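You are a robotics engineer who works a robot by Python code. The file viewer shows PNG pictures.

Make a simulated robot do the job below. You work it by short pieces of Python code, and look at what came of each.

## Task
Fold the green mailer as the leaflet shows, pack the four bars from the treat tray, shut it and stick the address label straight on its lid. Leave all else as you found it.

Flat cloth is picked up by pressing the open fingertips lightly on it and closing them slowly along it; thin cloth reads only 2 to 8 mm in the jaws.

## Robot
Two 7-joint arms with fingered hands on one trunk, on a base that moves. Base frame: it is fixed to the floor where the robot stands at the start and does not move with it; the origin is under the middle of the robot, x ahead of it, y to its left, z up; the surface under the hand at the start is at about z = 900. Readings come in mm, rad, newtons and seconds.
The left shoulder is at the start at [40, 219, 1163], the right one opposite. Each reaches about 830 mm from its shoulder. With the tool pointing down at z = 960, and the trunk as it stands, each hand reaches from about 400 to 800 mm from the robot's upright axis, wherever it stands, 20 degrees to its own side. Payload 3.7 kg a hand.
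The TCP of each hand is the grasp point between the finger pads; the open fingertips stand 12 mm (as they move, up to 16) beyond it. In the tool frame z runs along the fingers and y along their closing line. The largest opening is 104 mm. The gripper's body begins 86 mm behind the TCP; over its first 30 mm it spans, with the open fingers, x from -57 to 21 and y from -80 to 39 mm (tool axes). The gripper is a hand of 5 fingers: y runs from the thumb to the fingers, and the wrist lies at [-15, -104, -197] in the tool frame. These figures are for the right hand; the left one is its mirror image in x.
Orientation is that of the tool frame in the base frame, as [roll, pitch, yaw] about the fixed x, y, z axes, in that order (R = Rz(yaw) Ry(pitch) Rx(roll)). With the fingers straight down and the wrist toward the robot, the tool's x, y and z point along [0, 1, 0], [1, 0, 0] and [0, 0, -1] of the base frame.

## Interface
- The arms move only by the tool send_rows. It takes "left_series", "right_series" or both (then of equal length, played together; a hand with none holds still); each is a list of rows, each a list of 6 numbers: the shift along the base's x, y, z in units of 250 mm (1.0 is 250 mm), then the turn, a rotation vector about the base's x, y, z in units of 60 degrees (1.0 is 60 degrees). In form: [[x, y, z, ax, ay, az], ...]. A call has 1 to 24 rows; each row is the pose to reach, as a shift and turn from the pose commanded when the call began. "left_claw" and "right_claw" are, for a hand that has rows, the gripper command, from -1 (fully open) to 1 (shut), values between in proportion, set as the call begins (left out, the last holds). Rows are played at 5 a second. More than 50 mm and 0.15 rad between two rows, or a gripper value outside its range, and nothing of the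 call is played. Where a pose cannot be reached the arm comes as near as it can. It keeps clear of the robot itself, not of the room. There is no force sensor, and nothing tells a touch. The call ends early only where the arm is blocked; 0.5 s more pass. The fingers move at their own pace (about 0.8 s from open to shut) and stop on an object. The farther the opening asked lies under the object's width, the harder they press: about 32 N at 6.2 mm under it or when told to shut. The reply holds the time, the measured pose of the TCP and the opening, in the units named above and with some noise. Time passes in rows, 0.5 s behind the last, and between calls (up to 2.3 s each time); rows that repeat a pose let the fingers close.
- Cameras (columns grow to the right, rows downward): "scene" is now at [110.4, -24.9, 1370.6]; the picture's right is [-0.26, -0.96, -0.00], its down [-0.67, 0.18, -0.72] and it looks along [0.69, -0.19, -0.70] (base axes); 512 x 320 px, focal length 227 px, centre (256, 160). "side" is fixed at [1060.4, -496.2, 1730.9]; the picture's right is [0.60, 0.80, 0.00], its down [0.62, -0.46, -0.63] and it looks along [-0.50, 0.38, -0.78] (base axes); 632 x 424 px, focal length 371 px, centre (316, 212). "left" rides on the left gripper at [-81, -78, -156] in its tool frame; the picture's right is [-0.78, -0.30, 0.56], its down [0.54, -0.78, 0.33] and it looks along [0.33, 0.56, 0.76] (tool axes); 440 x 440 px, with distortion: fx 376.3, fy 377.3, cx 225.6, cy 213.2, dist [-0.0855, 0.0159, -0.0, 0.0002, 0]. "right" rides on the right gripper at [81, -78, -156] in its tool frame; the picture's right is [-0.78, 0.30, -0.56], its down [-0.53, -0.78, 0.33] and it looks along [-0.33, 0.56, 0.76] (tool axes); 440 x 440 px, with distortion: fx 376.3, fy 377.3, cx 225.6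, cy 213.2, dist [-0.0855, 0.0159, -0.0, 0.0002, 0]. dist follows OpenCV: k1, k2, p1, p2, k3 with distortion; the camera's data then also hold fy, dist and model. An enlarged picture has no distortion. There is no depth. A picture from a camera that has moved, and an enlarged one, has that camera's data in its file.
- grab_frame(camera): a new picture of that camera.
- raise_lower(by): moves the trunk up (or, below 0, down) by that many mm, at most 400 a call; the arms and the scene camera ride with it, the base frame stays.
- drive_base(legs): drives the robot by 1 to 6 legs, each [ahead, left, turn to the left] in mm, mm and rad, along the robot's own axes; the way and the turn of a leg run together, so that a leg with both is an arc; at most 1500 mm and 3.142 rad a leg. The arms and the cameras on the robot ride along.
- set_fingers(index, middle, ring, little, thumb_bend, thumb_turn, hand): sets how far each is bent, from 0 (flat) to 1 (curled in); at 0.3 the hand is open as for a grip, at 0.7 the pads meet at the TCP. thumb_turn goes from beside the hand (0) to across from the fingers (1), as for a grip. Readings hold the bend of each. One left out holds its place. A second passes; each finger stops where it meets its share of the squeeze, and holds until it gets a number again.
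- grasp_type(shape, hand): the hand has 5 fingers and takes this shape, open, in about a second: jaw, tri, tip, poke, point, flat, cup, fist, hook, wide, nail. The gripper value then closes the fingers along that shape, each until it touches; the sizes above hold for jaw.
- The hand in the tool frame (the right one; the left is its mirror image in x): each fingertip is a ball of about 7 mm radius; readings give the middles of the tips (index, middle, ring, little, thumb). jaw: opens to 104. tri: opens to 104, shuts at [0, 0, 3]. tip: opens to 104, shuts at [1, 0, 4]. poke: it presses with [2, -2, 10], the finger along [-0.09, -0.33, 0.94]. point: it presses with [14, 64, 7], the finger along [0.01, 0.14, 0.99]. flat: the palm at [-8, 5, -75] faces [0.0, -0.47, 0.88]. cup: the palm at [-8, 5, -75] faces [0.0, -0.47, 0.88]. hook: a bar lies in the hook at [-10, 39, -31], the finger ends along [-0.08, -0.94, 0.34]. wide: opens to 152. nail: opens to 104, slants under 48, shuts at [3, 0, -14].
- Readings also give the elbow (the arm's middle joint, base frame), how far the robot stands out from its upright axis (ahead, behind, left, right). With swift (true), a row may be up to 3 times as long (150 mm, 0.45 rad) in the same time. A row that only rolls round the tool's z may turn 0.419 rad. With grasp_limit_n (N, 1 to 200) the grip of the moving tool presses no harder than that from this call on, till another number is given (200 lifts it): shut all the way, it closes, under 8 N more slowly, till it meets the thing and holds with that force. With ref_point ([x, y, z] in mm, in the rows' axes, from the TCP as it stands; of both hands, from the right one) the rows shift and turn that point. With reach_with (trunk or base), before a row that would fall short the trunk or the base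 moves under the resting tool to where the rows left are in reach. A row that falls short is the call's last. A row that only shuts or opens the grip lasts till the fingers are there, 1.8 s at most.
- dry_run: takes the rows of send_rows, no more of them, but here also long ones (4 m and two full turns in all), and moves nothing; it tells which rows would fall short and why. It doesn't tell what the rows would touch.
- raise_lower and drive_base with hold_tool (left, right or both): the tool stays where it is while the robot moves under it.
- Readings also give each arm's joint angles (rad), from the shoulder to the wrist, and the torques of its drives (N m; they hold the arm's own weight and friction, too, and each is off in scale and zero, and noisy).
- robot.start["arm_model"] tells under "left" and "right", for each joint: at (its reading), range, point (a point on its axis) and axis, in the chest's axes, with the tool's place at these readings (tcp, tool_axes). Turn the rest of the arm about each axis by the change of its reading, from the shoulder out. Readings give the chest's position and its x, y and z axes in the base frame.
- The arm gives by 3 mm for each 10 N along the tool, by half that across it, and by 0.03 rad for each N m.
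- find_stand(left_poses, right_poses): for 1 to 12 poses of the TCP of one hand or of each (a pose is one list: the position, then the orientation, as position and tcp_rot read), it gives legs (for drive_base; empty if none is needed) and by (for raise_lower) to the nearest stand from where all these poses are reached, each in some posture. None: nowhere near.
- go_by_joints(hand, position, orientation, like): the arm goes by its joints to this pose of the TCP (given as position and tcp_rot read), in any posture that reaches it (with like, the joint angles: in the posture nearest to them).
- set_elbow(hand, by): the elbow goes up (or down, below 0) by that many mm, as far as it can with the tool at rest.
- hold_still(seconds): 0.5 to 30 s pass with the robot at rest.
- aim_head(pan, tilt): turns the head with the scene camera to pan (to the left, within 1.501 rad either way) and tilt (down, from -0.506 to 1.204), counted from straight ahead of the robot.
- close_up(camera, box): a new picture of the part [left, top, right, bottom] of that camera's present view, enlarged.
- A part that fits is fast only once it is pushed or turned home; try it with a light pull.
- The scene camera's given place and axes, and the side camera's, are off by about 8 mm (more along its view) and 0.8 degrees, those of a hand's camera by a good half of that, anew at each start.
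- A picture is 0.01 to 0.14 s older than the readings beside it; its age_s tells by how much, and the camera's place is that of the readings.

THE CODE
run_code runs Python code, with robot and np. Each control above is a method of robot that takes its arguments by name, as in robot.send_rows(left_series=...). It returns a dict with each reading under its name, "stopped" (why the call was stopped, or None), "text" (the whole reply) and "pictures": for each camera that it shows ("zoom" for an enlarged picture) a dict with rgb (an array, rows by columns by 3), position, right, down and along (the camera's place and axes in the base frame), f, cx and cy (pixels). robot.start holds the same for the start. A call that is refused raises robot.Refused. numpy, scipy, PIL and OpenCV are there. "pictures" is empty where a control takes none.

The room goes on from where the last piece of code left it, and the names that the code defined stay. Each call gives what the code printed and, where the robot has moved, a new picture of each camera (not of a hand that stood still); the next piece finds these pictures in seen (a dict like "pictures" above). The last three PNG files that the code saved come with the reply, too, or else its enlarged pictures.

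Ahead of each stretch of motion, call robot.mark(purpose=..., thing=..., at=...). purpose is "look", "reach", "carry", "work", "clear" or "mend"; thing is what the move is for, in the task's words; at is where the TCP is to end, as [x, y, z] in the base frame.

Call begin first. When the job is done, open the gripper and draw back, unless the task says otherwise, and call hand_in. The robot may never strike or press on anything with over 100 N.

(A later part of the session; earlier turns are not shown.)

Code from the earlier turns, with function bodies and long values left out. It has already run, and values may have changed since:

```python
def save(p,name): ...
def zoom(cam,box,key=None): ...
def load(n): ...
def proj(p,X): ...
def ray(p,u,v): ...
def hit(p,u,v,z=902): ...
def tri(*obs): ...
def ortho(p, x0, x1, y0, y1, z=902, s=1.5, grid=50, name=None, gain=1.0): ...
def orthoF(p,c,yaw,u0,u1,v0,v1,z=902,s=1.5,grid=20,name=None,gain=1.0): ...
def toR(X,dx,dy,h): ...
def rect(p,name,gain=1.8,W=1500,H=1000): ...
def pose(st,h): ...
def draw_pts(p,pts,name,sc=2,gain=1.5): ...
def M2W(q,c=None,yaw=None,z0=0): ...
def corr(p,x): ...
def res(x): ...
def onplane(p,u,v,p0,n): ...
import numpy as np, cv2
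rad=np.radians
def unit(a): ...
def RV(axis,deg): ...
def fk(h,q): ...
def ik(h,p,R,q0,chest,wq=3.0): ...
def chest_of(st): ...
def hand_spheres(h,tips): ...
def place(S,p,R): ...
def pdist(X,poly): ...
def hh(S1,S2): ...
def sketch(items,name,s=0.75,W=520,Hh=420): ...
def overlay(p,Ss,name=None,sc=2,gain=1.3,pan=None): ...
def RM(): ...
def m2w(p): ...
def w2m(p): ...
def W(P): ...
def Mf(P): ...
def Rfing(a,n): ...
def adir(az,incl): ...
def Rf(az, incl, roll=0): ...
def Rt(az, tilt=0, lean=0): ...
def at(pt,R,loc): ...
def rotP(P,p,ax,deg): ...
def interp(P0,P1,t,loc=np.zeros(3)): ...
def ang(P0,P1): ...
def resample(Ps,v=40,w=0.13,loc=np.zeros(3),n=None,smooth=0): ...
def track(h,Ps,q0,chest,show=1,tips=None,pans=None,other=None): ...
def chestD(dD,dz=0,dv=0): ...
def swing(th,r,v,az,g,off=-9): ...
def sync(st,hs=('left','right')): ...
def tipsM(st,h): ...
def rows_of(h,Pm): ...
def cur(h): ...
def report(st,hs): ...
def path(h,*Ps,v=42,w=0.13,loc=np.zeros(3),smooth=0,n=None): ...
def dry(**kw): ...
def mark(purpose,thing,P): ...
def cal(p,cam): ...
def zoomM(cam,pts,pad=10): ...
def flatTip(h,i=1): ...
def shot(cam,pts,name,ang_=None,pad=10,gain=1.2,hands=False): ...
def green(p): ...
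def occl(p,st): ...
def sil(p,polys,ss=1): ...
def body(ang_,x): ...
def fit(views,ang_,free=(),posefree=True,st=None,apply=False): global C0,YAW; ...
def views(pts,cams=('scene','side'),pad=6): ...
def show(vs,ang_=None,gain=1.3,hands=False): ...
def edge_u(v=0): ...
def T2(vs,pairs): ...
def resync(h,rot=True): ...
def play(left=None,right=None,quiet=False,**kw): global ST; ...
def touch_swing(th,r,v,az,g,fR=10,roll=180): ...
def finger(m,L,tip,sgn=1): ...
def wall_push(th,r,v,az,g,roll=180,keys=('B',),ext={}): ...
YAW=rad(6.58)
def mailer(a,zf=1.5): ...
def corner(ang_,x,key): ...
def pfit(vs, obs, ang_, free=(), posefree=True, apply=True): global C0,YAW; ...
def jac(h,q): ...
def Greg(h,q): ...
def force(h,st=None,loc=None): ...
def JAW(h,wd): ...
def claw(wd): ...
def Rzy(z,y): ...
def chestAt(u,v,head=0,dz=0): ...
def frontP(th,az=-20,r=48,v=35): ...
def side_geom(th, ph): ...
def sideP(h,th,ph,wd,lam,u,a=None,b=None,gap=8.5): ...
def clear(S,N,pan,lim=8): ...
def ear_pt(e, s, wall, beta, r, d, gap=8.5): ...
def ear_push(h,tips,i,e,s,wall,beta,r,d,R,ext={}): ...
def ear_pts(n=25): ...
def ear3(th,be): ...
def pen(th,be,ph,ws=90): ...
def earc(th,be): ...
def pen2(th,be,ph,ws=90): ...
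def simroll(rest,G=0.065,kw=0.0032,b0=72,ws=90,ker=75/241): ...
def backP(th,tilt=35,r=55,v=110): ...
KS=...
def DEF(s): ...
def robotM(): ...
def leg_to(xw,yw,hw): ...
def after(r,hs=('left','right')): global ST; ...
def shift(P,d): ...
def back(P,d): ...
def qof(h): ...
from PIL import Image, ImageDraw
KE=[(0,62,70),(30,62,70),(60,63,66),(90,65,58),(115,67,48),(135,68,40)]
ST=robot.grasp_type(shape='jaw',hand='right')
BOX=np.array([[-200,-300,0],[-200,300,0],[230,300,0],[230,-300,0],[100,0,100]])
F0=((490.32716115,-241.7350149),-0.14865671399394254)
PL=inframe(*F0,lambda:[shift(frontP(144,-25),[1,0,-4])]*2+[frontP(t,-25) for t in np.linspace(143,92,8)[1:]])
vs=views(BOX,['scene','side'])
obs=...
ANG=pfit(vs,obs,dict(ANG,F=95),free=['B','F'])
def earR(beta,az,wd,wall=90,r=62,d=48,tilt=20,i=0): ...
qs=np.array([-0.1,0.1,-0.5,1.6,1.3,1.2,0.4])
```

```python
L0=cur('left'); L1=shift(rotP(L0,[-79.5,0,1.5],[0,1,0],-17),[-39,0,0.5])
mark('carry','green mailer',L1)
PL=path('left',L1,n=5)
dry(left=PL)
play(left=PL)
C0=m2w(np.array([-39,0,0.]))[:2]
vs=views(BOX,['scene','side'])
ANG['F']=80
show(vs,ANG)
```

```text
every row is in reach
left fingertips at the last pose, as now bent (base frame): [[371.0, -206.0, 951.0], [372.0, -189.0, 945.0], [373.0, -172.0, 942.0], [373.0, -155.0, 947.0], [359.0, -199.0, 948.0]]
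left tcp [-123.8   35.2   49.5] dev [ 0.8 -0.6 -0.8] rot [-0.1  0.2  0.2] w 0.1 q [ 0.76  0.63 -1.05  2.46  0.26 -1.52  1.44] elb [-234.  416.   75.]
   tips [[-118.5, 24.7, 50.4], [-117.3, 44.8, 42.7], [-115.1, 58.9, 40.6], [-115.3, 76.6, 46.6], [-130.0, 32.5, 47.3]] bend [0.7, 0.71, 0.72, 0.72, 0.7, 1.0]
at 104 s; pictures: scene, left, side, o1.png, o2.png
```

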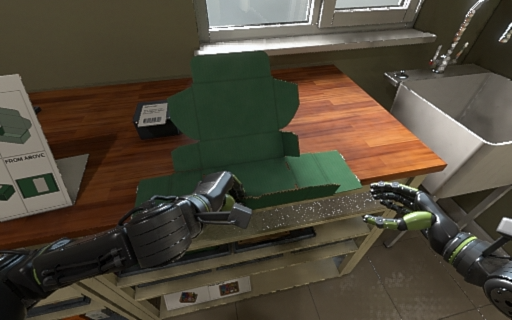

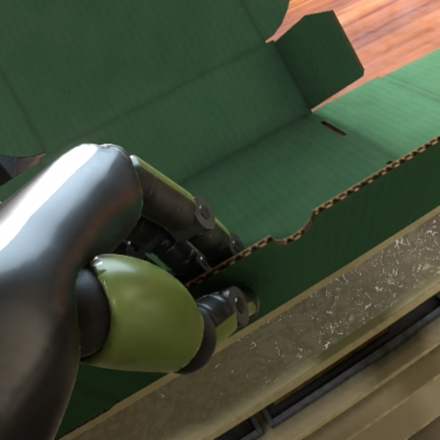

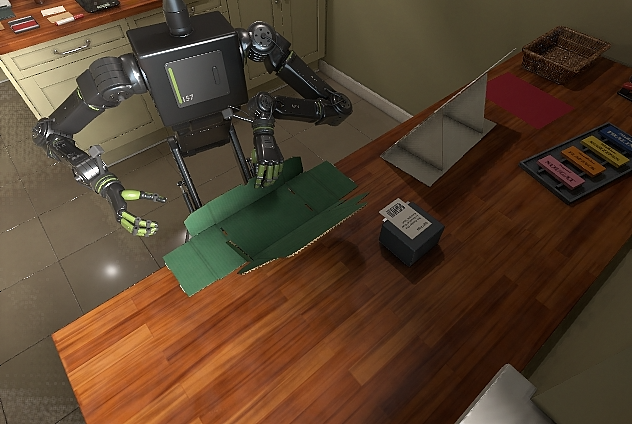

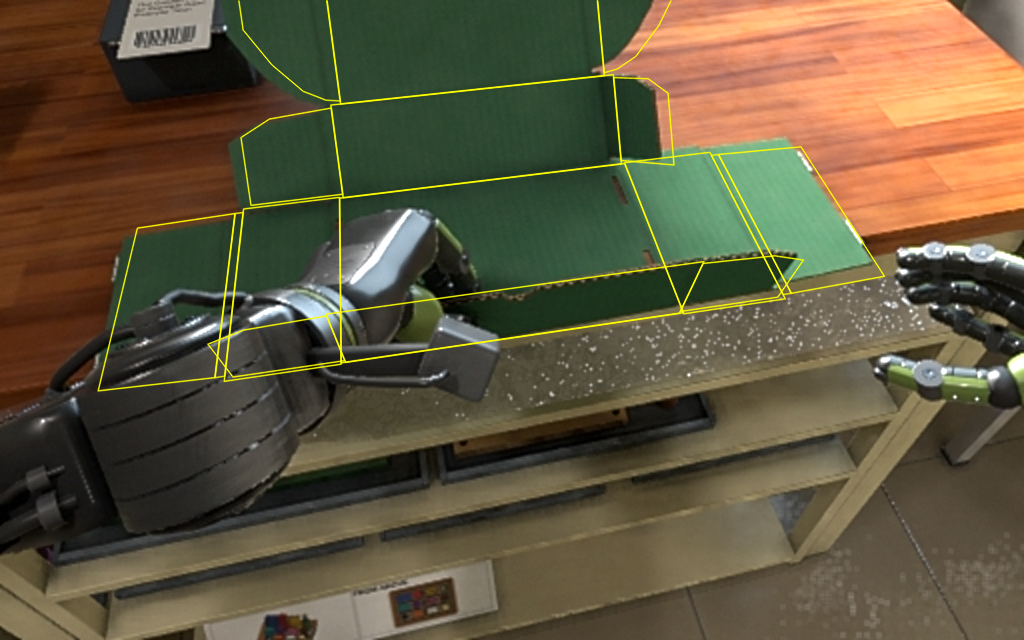

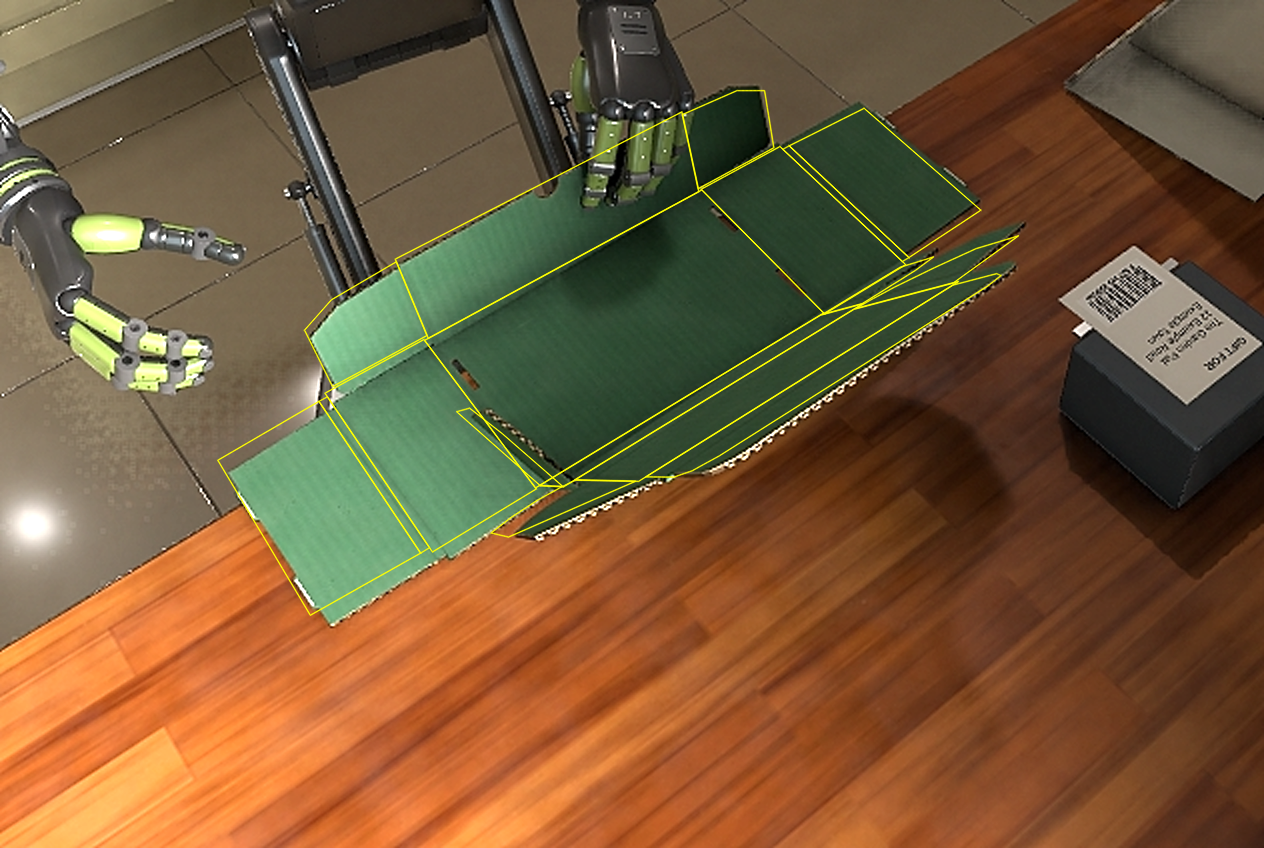

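```python
obs=[(0,('iL',2),(124,238)),(0,('iR',3),(871,264)),(0,('iR',2),(785,138)),(1,('iR',3),(229,474)),(1,('iR',2),(332,626)),(1,('iL',3),(860,102)),(1,('iL',2),(977,202)),(1,('fR',2),(535,540)),(1,('fL',2),(1023,224)),(0,('eFR',2),(770,250)),(0,('eFR',3),(798,254)),(1,('eFL',3),(759,90)),(1,('eFR',3),(311,338))]
ANG=pfit(vs,obs,ANG,free=['B','F'])
print([round(edge_u(v),1) for v in(-280,-200,-120,0,120,200,280)], robotM())
report(ST,['left','right'])
ch=chest_of(ST); q=qof('right')
WF=ANG['F']
KE=[(0,62,70),(30,62,70),(60,63,66),(90,65,58),(115,67,48),(135,68,40)]
for b,az,wd in KE:
    q=track('right',[earR(b,az,wd,WF)],q,ch,1,tips=JAW('right',wd),pans=[mailer(dict(ANG,eFR=b))],other=place(hand_spheres('left',JAW('left',1))[0],*cur('left')))
```

```text
shift [3.39 3.88 2.2 ] {'B': 51.6, 'F': 76.5} res [1.4 1.3 0.8 0.7 1.1 0.6 1.6 1.  2.2 0.2 1.  2.2 0.7]
C0 [ 454.9 -226.8] yaw 3.47
[np.float64(-46.3), np.float64(-46.6), np.float64(-46.9), np.float64(-47.4), np.float64(-47.9), np.float64(-48.2), np.float64(-48.5)] (np.float64(-483.5055846280027), np.float64(81.48871221162884), np.float64(-11.950656086849246))
left tcp [-86.9  34.7  49.5] dev [ 0.8 -0.7 -0.8] rot [-0.1  0.2  0.2] w 0.1 q [ 0.76  0.63 -1.05  2.46  0.26 -1.52  1.44] elb [-182.  419.   75.]
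   tips [[-82.0, 24.0, 50.4], [-80.1, 44.0, 42.7], [-77.3, 58.1, 40.6], [-76.8, 75.7, 46.6], [-93.2, 32.2, 47.3]] bend [0.7, 0.71, 0.72, 0.72, 0.7, 1.0]
right tcp [-156.9 -234.1   67.6] dev [-1.1 -0.8 -0.5] rot [-0.  -0.1  0. ] w 71.5 q [-0.62  0.83  0.36  2.4   0.91 -0.46  1.34] elb [-646. -350.   81.]
   tips [[-120.8, -257.2, 71.9], [-124.3, -261.4, 55.6], [-130.4, -269.0, 42.1], [-140.1, -282.6, 32.3], [-188.0, -204.0, 66.0]] bend [0.43, 0.43, 0.43, 0.43, 0.42, 0.99]
0 e0/0.00 [-0.4  0.9  0.   2.4  0.9 -0.5  1.3] m0.14(j4) elb [-600. -362.   62.] wr [-324. -275.  110.] ['eFR:idxT 0'] hh 171
0 e0/0.00 [-0.2  0.8 -0.   2.3  0.9 -0.6  1.3] m0.18(j4) elb [-572. -360.   47.] wr [-300. -273.  115.] ['eFR:idxT 0'] hh 158
0 e0/0.00 [-0.1  0.8 -0.1  2.3  0.9 -0.6  1.3] m0.22(j4) elb [-541. -354.   33.] wr [-276. -263.  120.] ['eFR:idxT 0'] hh 139
0 e0/0.00 [ 0.   0.7 -0.2  2.3  0.9 -0.7  1.3] m0.25(j4) elb [-516. -347.   22.] wr [-258. -250.  123.] ['eFR:idxT -0'] hh 119
0 e0/0.00 [ 0.   0.7 -0.2  2.3  0.9 -0.7  1.3] m0.26(j4) elb [-504. -341.   17.] wr [-250. -238.  123.] ['F:thT 2', 'eFR:idxT 0'] hh 103
0 e0/0.00 [ 0.1  0.7 -0.3  2.3  0.8 -0.7  1.3] m0.24(j4) elb [-502. -335.   12.] wr [-251. -228.  121.] ['F:thT 3', 'eFR:midT -0'] hh 91
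at 104 s; pictures: none, as the robot has not moved
```

```python
pre=shift(earR(0,62,70,WF),[-16,-8,0])
mark('reach','front-right ear of the green mailer',earR(0,62,70,WF))
P1=path('right',pre,v=35)
P2=[earR(b,62+3*b/95,70,WF) for b in (0,20,42,62,80,95)]
P3=[interp(earR(95,65,70,WF),earR(139,68,35,WF),t) for t in (0.4,0.8,1,1)]
S,N=hand_spheres('right',JAW('right',70))
for P in P1: print(clear(place(S,*P),N,mailer(ANG),12))
print(P2[-1][0],P3[-1][0]); S,N=hand_spheres('right',JAW('right',35)); print(clear(place(S,*P3[-1]),N,mailer(dict(ANG,eFR=135)),12))
dry(right=P1+P2+P3)
play(right=P1,quiet=True)
mark('work','front-right ear of the green mailer',P3[-1])
play(right=P2,quiet=True)
play(right=P3,right_claw=claw(35))
vs=views(BOX,['scene','side'])
show(vs,dict(ANG,eFR=135))
```

```text
[]
[]
[]
[ -87.75 -114.12   69.53] [-82.68 -88.16  67.17]
['F:thT 0', 'eFR:midT -4']
every row is in reach
right fingertips at the last pose, as now bent (base frame): [[419.0, -328.0, 971.0], [418.0, -333.0, 955.0], [416.0, -342.0, 942.0], [411.0, -360.0, 931.0], [338.0, -304.0, 966.0]]
right tcp [-81.4 -89.   66.6] dev [ 1.3 -0.8 -0.6] rot [0.3 0.  0. ] w 32.5 q [ 0.07  0.7  -0.31  2.27  0.8  -0.68  1.33] elb [-497. -342.   16.]
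   tips [[-58.7, -91.6, 71.0], [-60.0, -98.2, 55.7], [-62.7, -106.3, 41.2], [-65.8, -122.9, 30.2], [-103.6, -76.5, 65.9]] bend [0.59, 0.58, 0.57, 0.56, 0.58, 1.0]
at 108 s; pictures: scene, right, side, o1.png, o2.png
```

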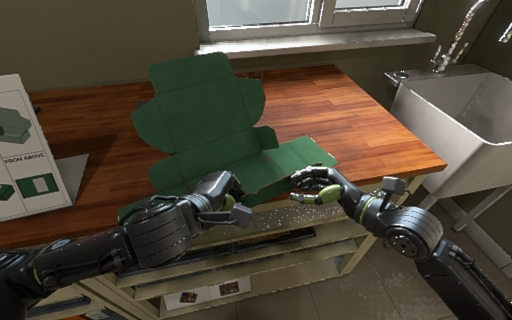

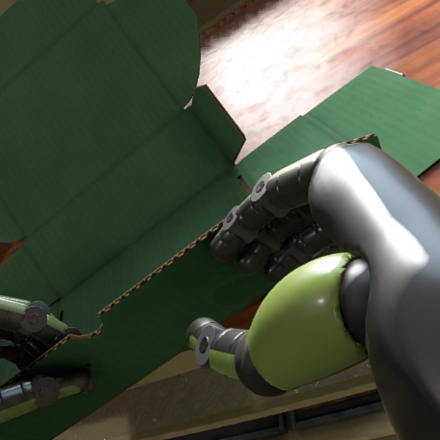

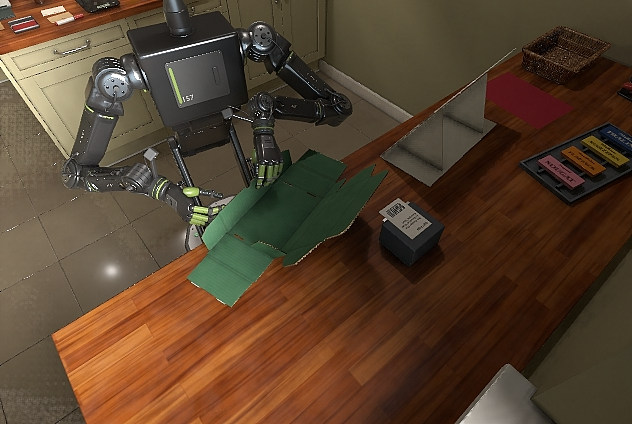

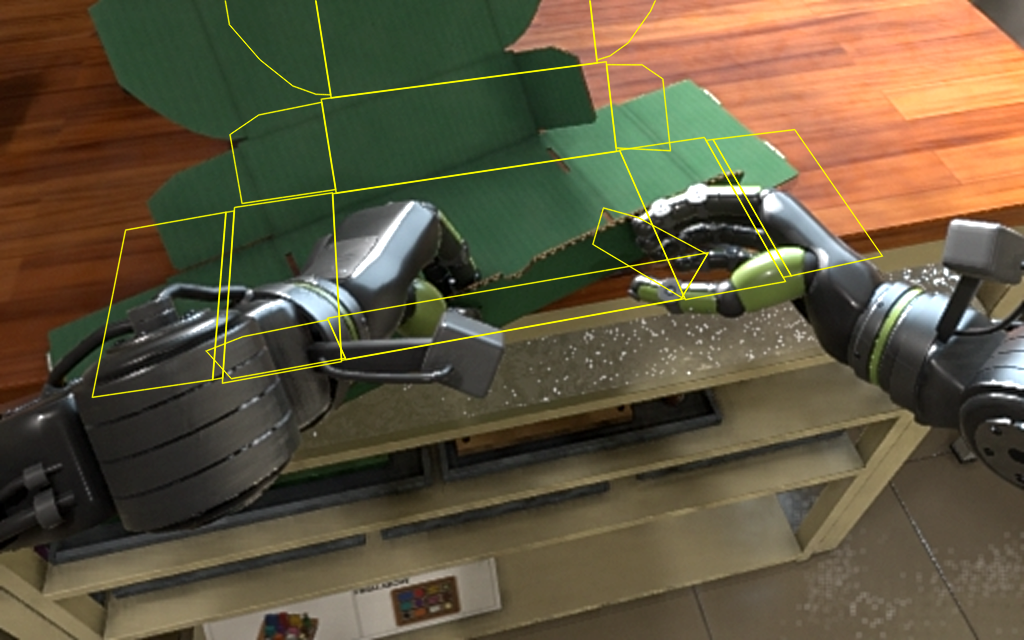

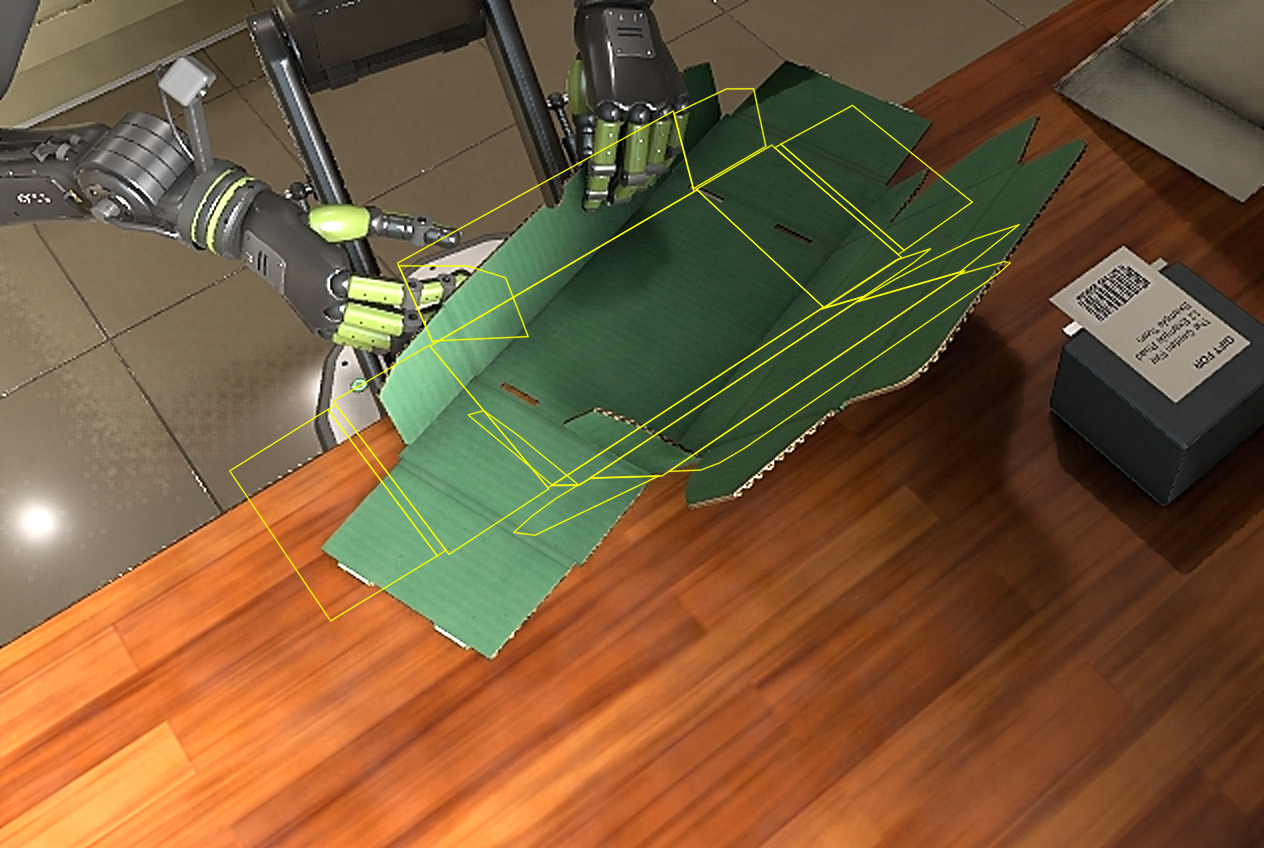

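```python
obs=[(0,('iL',2),(51,330)),(0,('iR',3),(797,174)),(0,('iR',2),(689,80)),(1,('iR',3),(321,550)),(1,('iR',2),(490,658)),(1,('iL',3),(785,60)),(1,('iL',2),(930,122)),(1,('fR',2),(735,497)),(1,('fL',2),(1035,117)),(0,('eFR',3),(743,174)),(1,('eFL',3),(709,63)),(1,('eFR',3),(381,392)),(0,('fL',2),(91,4))]
C0=m2w(np.array([-10,50,0.]))[:2]; YAW+=rad(19)
ANG=pfit(vs,obs,dict(ANG,eFR=5),free=['B','F','eFR'])
show(vs,ANG)
print([round(edge_u(v),1) for v in(-280,-200,-120,0,120,200,280)], robotM())
report(ST,['left','right'])
p,R=cur('left'); print(R); print(np.round((tipsM(ST,'left')-p)@R,1))
```

```text
shift [  6.34 -24.8   -1.12] {'B': 51.7, 'F': 80.6, 'eFR': 2.1} res [0.2 1.7 0.7 1.1 0.1 0.5 1.  1.3 2.4 1.9 0.7 1.5 1.8]
C0 [ 457.2 -198. ] yaw 21.35
[np.float64(-143.2), np.float64(-117.8), np.float64(-92.3), np.float64(-54.1), np.float64(-15.9), np.float64(9.5), np.float64(35.0)] (np.float64(-447.81642157408635), np.float64(199.95032359870174), np.float64(-29.83460865733354))
left tcp [-84.7  33.9  50.2] dev [ 0.5 -0.7 -0.1] rot [-0.2  0.1  0.3] w 0.1 q [ 0.76  0.63 -1.05  2.46  0.25 -1.53  1.44] elb [-54. 427.  78.]
   tips [[-80.1, 23.1, 50.5], [-79.0, 42.3, 43.5], [-73.3, 56.5, 40.5], [-62.6, 69.9, 47.2], [-89.5, 33.4, 47.2]] bend [0.68, 0.72, 0.73, 0.72, 0.7, 1.0]
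right tcp [-117.4  -85.7   66.6] dev [ 1.  -1.2 -0.6] rot [ 0.3 -0.1  0. ] w 32.5 q [ 0.07  0.7  -0.31  2.27  0.8  -0.68  1.33] elb [-590. -199.   16.]
   tips [[-96.7, -95.1, 71.0], [-99.9, -101.0, 55.7], [-104.9, -107.9, 41.2], [-113.0, -122.7, 30.2], [-134.8, -67.0, 65.9]] bend [0.59, 0.58, 0.57, 0.56, 0.58, 1.0]
[[ 0.55  0.84  0.02]
 [ 0.75 -0.49 -0.44]
 [-0.36  0.25 -0.9 ]]
[[ -5.9  10.    5. ]
 [ 11.7  -0.2   2.8]
 [ 26.6  -3.1  -0.8]
 [ 40.2   1.  -12.5]
 [ -2.1  -3.7   3.3]]
at 108 s; pictures: o1.png, o2.png
```

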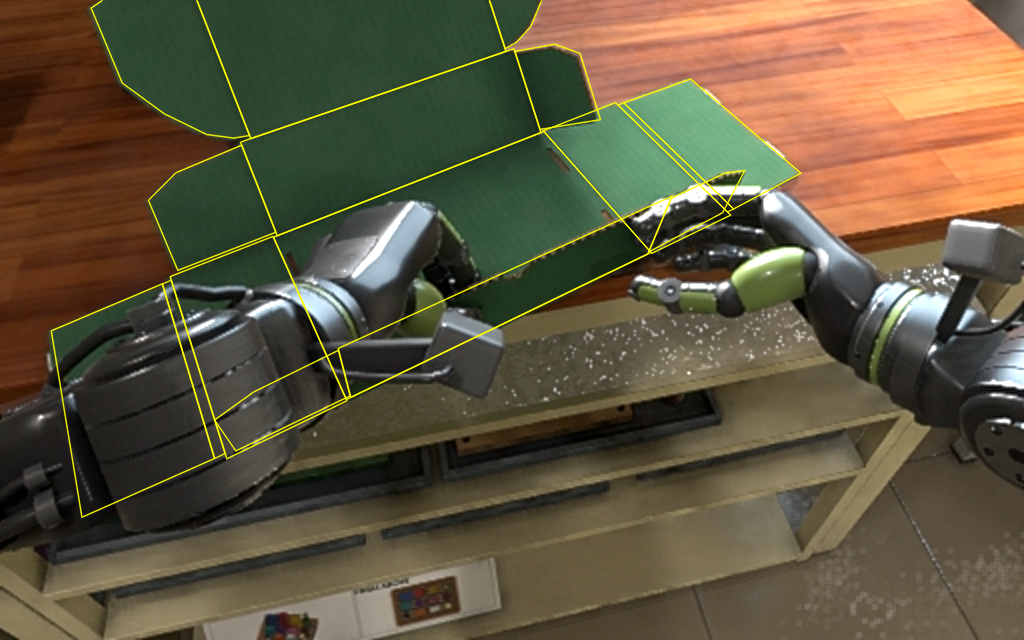

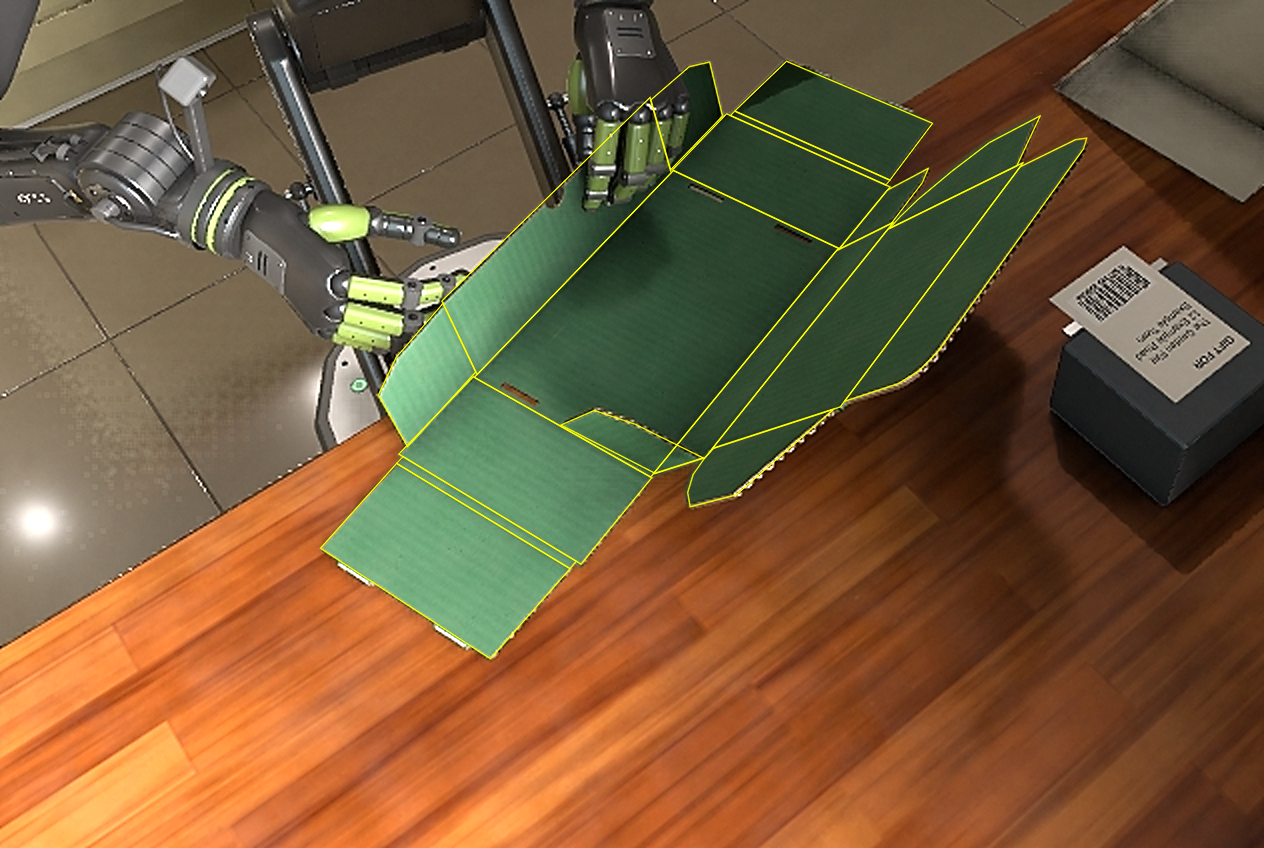

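```python
FR=((454.9,-226.8),rad(3.47))
T1=inframe(*FR,lambda:[earR(50,62,35,78,r=56,d=60)])[0]
L0=cur('left'); L1=rotP(L0,L0[0],[0,0,1],-18)
PR=path('right',T1,n=3); PL=path('left',L1,n=3)
S,N=hand_spheres('right',JAW('right',35))
for P in PR: print(P[0],clear(place(S,*P),N,mailer(ANG),8))
ch=chest_of(ST); margins('left',PL,qof('left'),ch); margins('right',PR,qof('right'),ch)
dry(left=[L0,L0]+PL,right=PR+[T1,T1])
mark('mend','front-right ear of the green mailer',T1)
play(left=[L0,L0]+PL,right=PR+[T1,T1])
C0,YAW=np.array(FR[0]),FR[1]
vs=views(BOX,['scene','side'])
show(vs,dict(ANG,eFR=50))
```

```text
[-124.01 -108.3    65.19] ['F:idxT 1', 'eFR:idxT 1']
[-129.61 -132.1    63.21] []
[-135.21 -155.9    61.23] []
left 0.08(j4) 0.10(j4) 0.14(j4)
right 0.26(j4) 0.28(j4) 0.31(j4)
every row is in reach
left fingertips at the last pose, as now bent (base frame): [[370.0, -206.0, 951.0], [371.0, -188.0, 944.0], [374.0, -174.0, 942.0], [386.0, -159.0, 947.0], [360.0, -197.0, 948.0]]
right fingertips at the last pose, as now bent (base frame): [[411.0, -396.0, 965.0], [409.0, -402.0, 949.0], [407.0, -411.0, 936.0], [402.0, -427.0, 925.0], [367.0, -380.0, 960.0]]
left tcp [-83.7  35.2  49.8] dev [ 1.6  0.6 -0.5] rot [ 0.1 -0.   0.8] w 0.1 q [ 0.79  0.8  -1.    2.39  0.56 -1.14  1.17] elb [-51. 473. 106.]
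   tips [[-81.2, 23.3, 49.3], [-76.2, 43.5, 43.7], [-65.9, 53.3, 40.2], [-51.7, 62.9, 47.0], [-90.4, 36.3, 48.6]] bend [0.67, 0.73, 0.73, 0.72, 0.7, 1.0]
right tcp [-135.8 -158.6   58.4] dev [-0.6 -2.7 -2.8] rot [-0.  -0.1 -0. ] w 35.5 q [-0.03  0.85 -0.17  2.2   0.92 -0.54  1.29] elb [-629. -217.   49.]
   tips [[-114.8, -171.4, 62.8], [-118.3, -176.4, 47.2], [-125.8, -182.1, 33.1], [-135.4, -196.1, 22.3], [-152.4, -137.7, 57.6]] bend [0.58, 0.56, 0.57, 0.56, 0.57, 1.0]
at 110 s; pictures: scene, right, left, side, o1.png, o2.png
```

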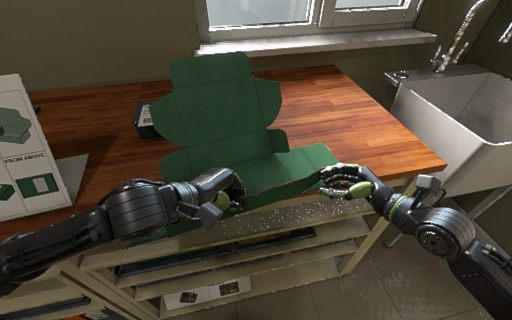

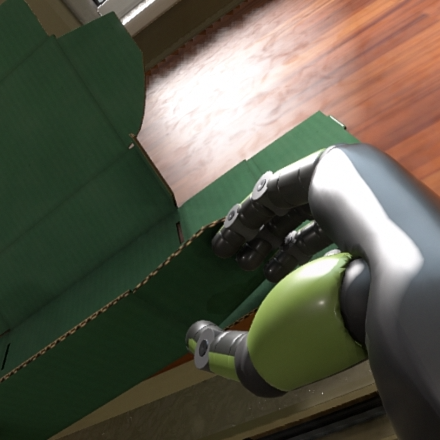

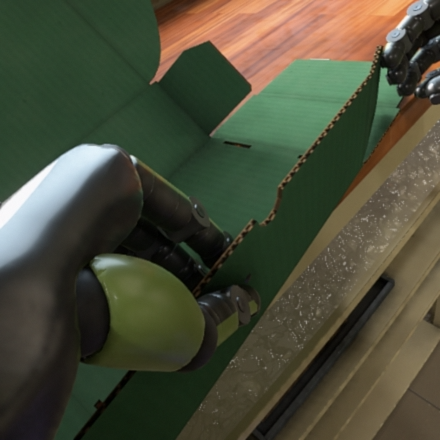

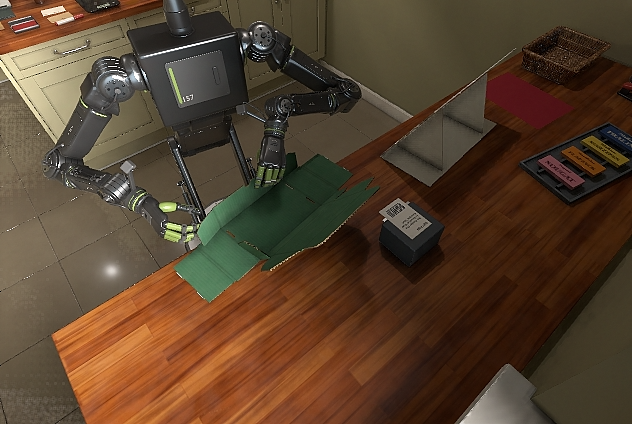

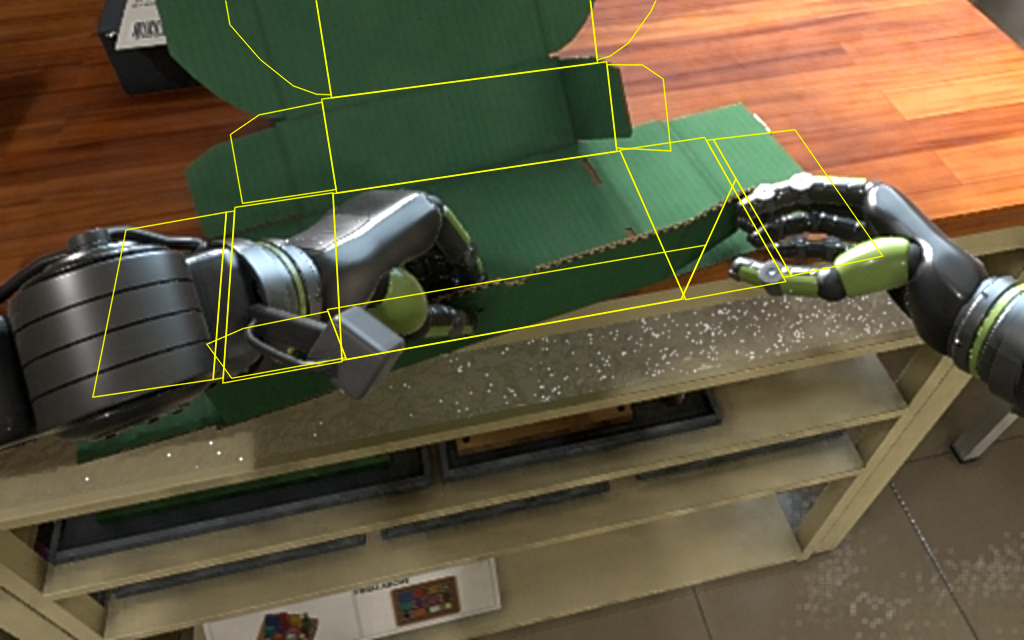

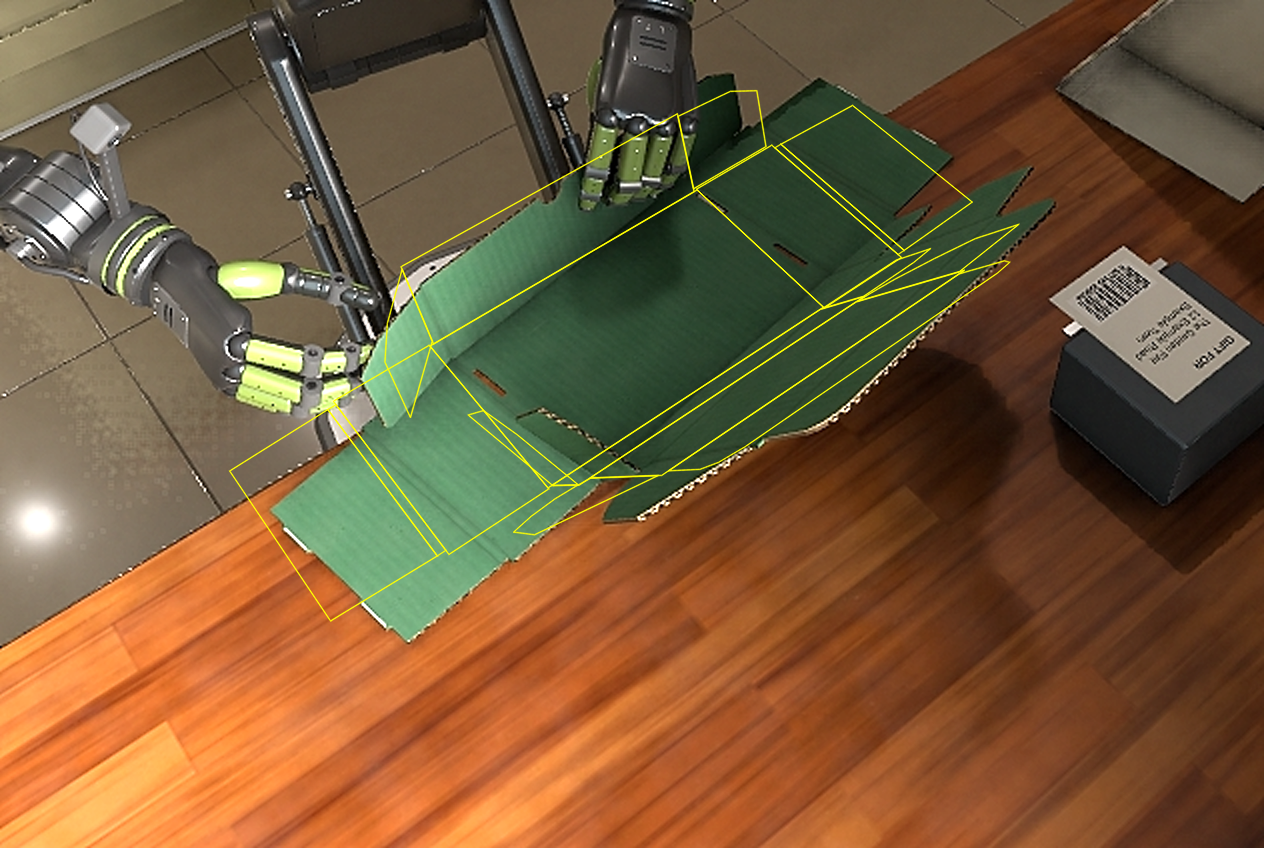

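```python
obs=[(0,('iL',3),(78,462)),(0,('iR',2),(740,103)),(1,('iR',3),(271,512)),(1,('iR',2),(408,642)),(1,('iL',3),(820,78)),(1,('iL',2),(952,159)),(1,('fR',2),(640,518)),(1,('fL',2),(1031,168)),(1,('eFL',3),(733,74)),(1,('eFR',3),(362,381)),(1,('eFR',4),(386,427))]
C0=m2w(np.array([0,15,0.]))[:2]; YAW+=rad(9.5)
ANG=pfit(vs,obs,dict(ANG,eFR=20),free=['B','F','eFR'])
show(vs,ANG)
print([round(edge_u(v),1) for v in(-280,-200,-120,0,120,200,280)], robotM())
report(ST,['left','right'])
p,R=cur('left'); print(R); print(np.round((tipsM(ST,'left')-p)@R,1))
force('left');force('right')
z=zoom('left',[100,150,340,390]); Image.fromarray(z['rgb']).resize((880,880),Image.LANCZOS).save('o3.png')
```

```text
shift [ 0.32  0.16 -0.23] {'B': 51.3, 'F': 84.5, 'eFR': 13.6} res [1.  0.9 0.8 0.1 0.9 1.2 0.  1.7 1.1 1.  1.5]
C0 [ 454.3 -211.6] yaw 12.74
[np.float64(-92.9), np.float64(-80.2), np.float64(-67.5), np.float64(-48.4), np.float64(-29.3), np.float64(-16.6), np.float64(-3.8)] (np.float64(-466.84942579818846), np.float64(143.3675661027824), np.float64(-21.21868905959143))
left tcp [-82.2  35.   49.8] dev [ 1.5  0.9 -0.5] rot [ 0.1 -0.   0.8] w 0.1 q [ 0.79  0.8  -1.    2.39  0.56 -1.14  1.17] elb [-115.  473.  106.]
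   tips [[-77.9, 23.6, 49.3], [-76.1, 44.3, 43.7], [-67.3, 55.5, 40.2], [-54.7, 67.1, 47.0], [-89.0, 35.0, 48.6]] bend [0.67, 0.73, 0.73, 0.72, 0.7, 1.0]
right tcp [-104.7 -164.5   58.4] dev [-0.2 -2.7 -2.8] rot [-0.  -0.1 -0. ] w 35.5 q [-0.03  0.85 -0.17  2.2   0.92 -0.54  1.29] elb [-583. -297.   49.]
   tips [[-82.0, -174.0, 62.8], [-84.7, -179.5, 47.2], [-91.2, -186.3, 33.1], [-98.7, -201.5, 22.3], [-124.2, -146.3, 57.6]] bend [0.58, 0.56, 0.57, 0.56, 0.57, 1.0]
[[ 0.66  0.75 -0.06]
 [ 0.65 -0.62 -0.44]
 [-0.36  0.25 -0.9 ]]
[[ -2.7  10.5   5.2]
 [ 14.1  -2.3   1. ]
 [ 28.5  -3.6  -1.3]
 [ 42.    0.4 -13.2]
 [ -2.3  -5.    1.4]]
left pushes with [ 1.9 -5.5 -5.6] dtau [-1.37 -0.84 -0.29 -1.72  0.34 -0.    0.01]
right pushes with [-2.4 -0.7  2.6] dtau [ 1.56 -0.38  1.31  1.15 -0.09  0.08  0.05]
at 110 s; pictures: o1.png, o2.png, o3.png
```

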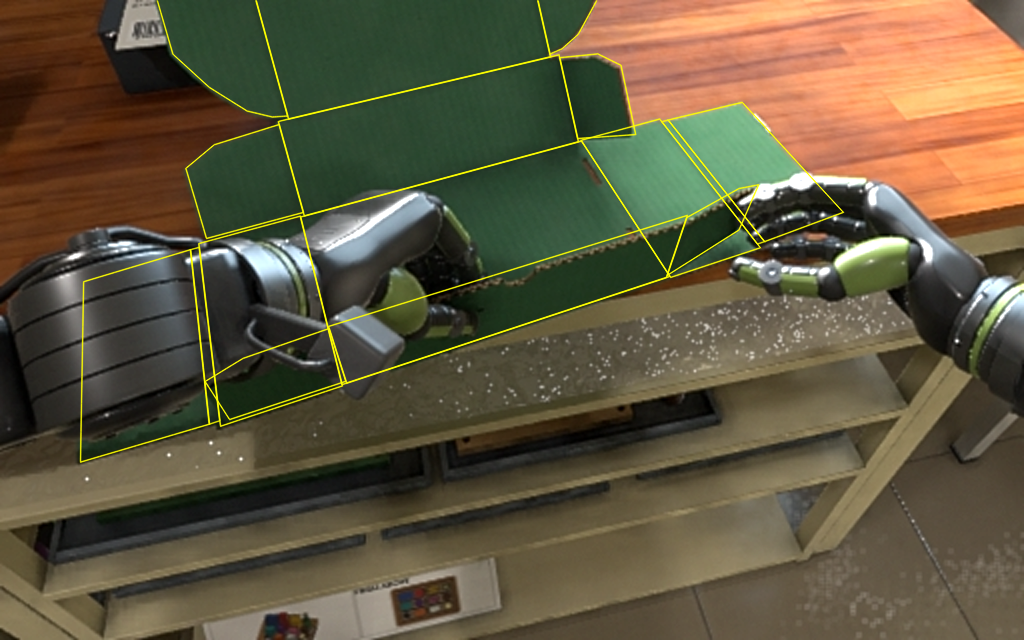

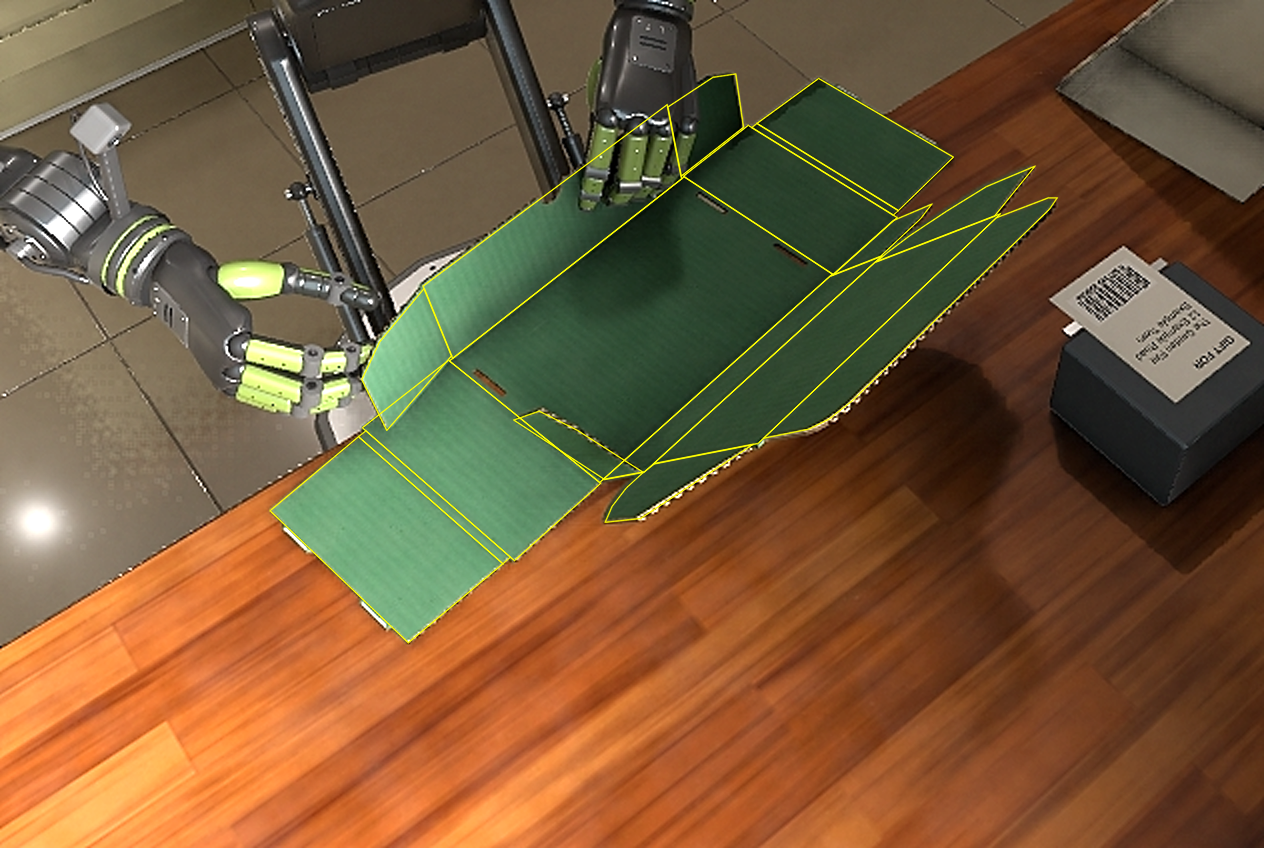

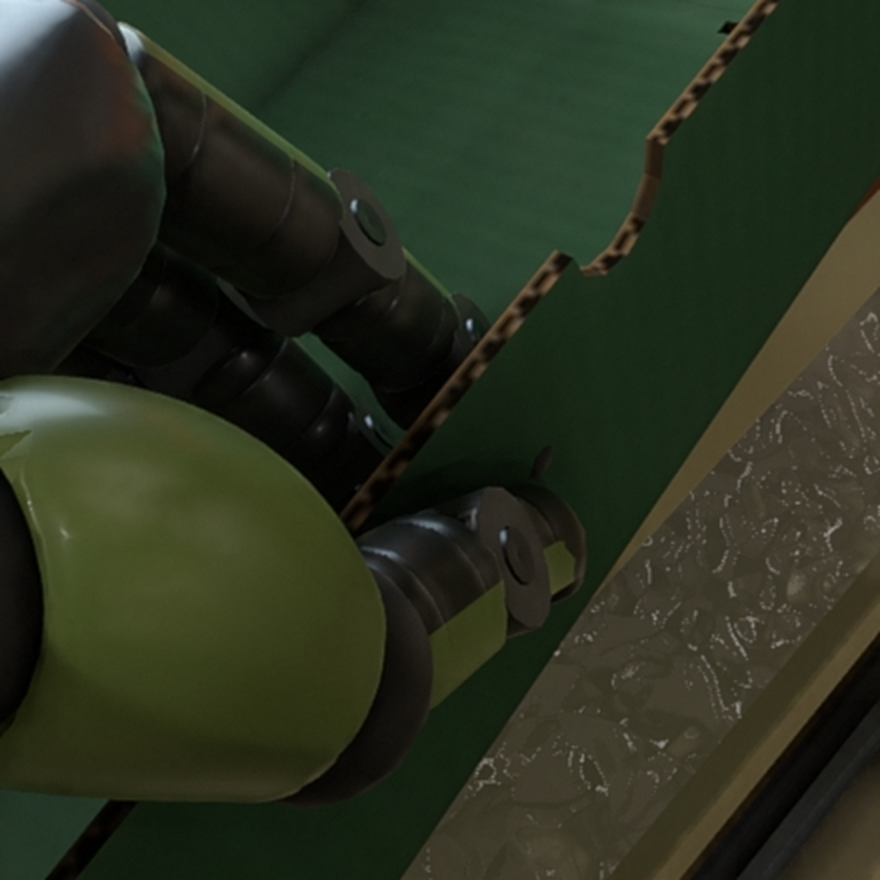

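```python
WF=83
P2=[earR(b,az,70,WF,r=58,d=57) for b,az in ((30,56),(52,60),(72,63),(84,65))]
print(cur('right')[0],[P[0] for P in P2])
S,N=hand_spheres('right',JAW('right',70))
for b,P in zip((30,52,72,84),P2): print(clear(place(S,*P),N,mailer(dict(ANG,eFR=b)),8))
mark('work','front-right ear of the green mailer',earR(139,68,35,WF,r=58,d=52))
play(right=P2,right_claw=claw(70))
vs=views(BOX,['scene','side'])
show(vs,dict(ANG,eFR=84))
```

```text
[-104.48 -161.73   61.23] [array([-104.41, -157.17,   58.05]), array([ -87.09, -148.09,   60.31]), array([ -75.97, -134.11,   61.76]), array([ -72.18, -124.25,   62.27])]
['eFR:idxT 1']
['eFR:idxT 1']
['eFR:idxT 0']
['eFR:idxT 0']
right tcp [ -71.3 -124.2   61.5] dev [ 0.9  0.  -0.8] rot [ 0.2 -0.1  0. ] w 68.9 q [ 0.26  0.86 -0.44  2.05  1.25 -0.53  1.02] elb [-529. -317.   61.]
   tips [[-31.7, -136.3, 65.9], [-32.7, -141.6, 50.2], [-37.9, -150.7, 34.6], [-42.3, -165.8, 27.1], [-109.0, -103.9, 59.6]] bend [0.44, 0.43, 0.43, 0.43, 0.43, 0.99]
at 112 s; pictures: scene, right, side, o1.png, o2.png
```

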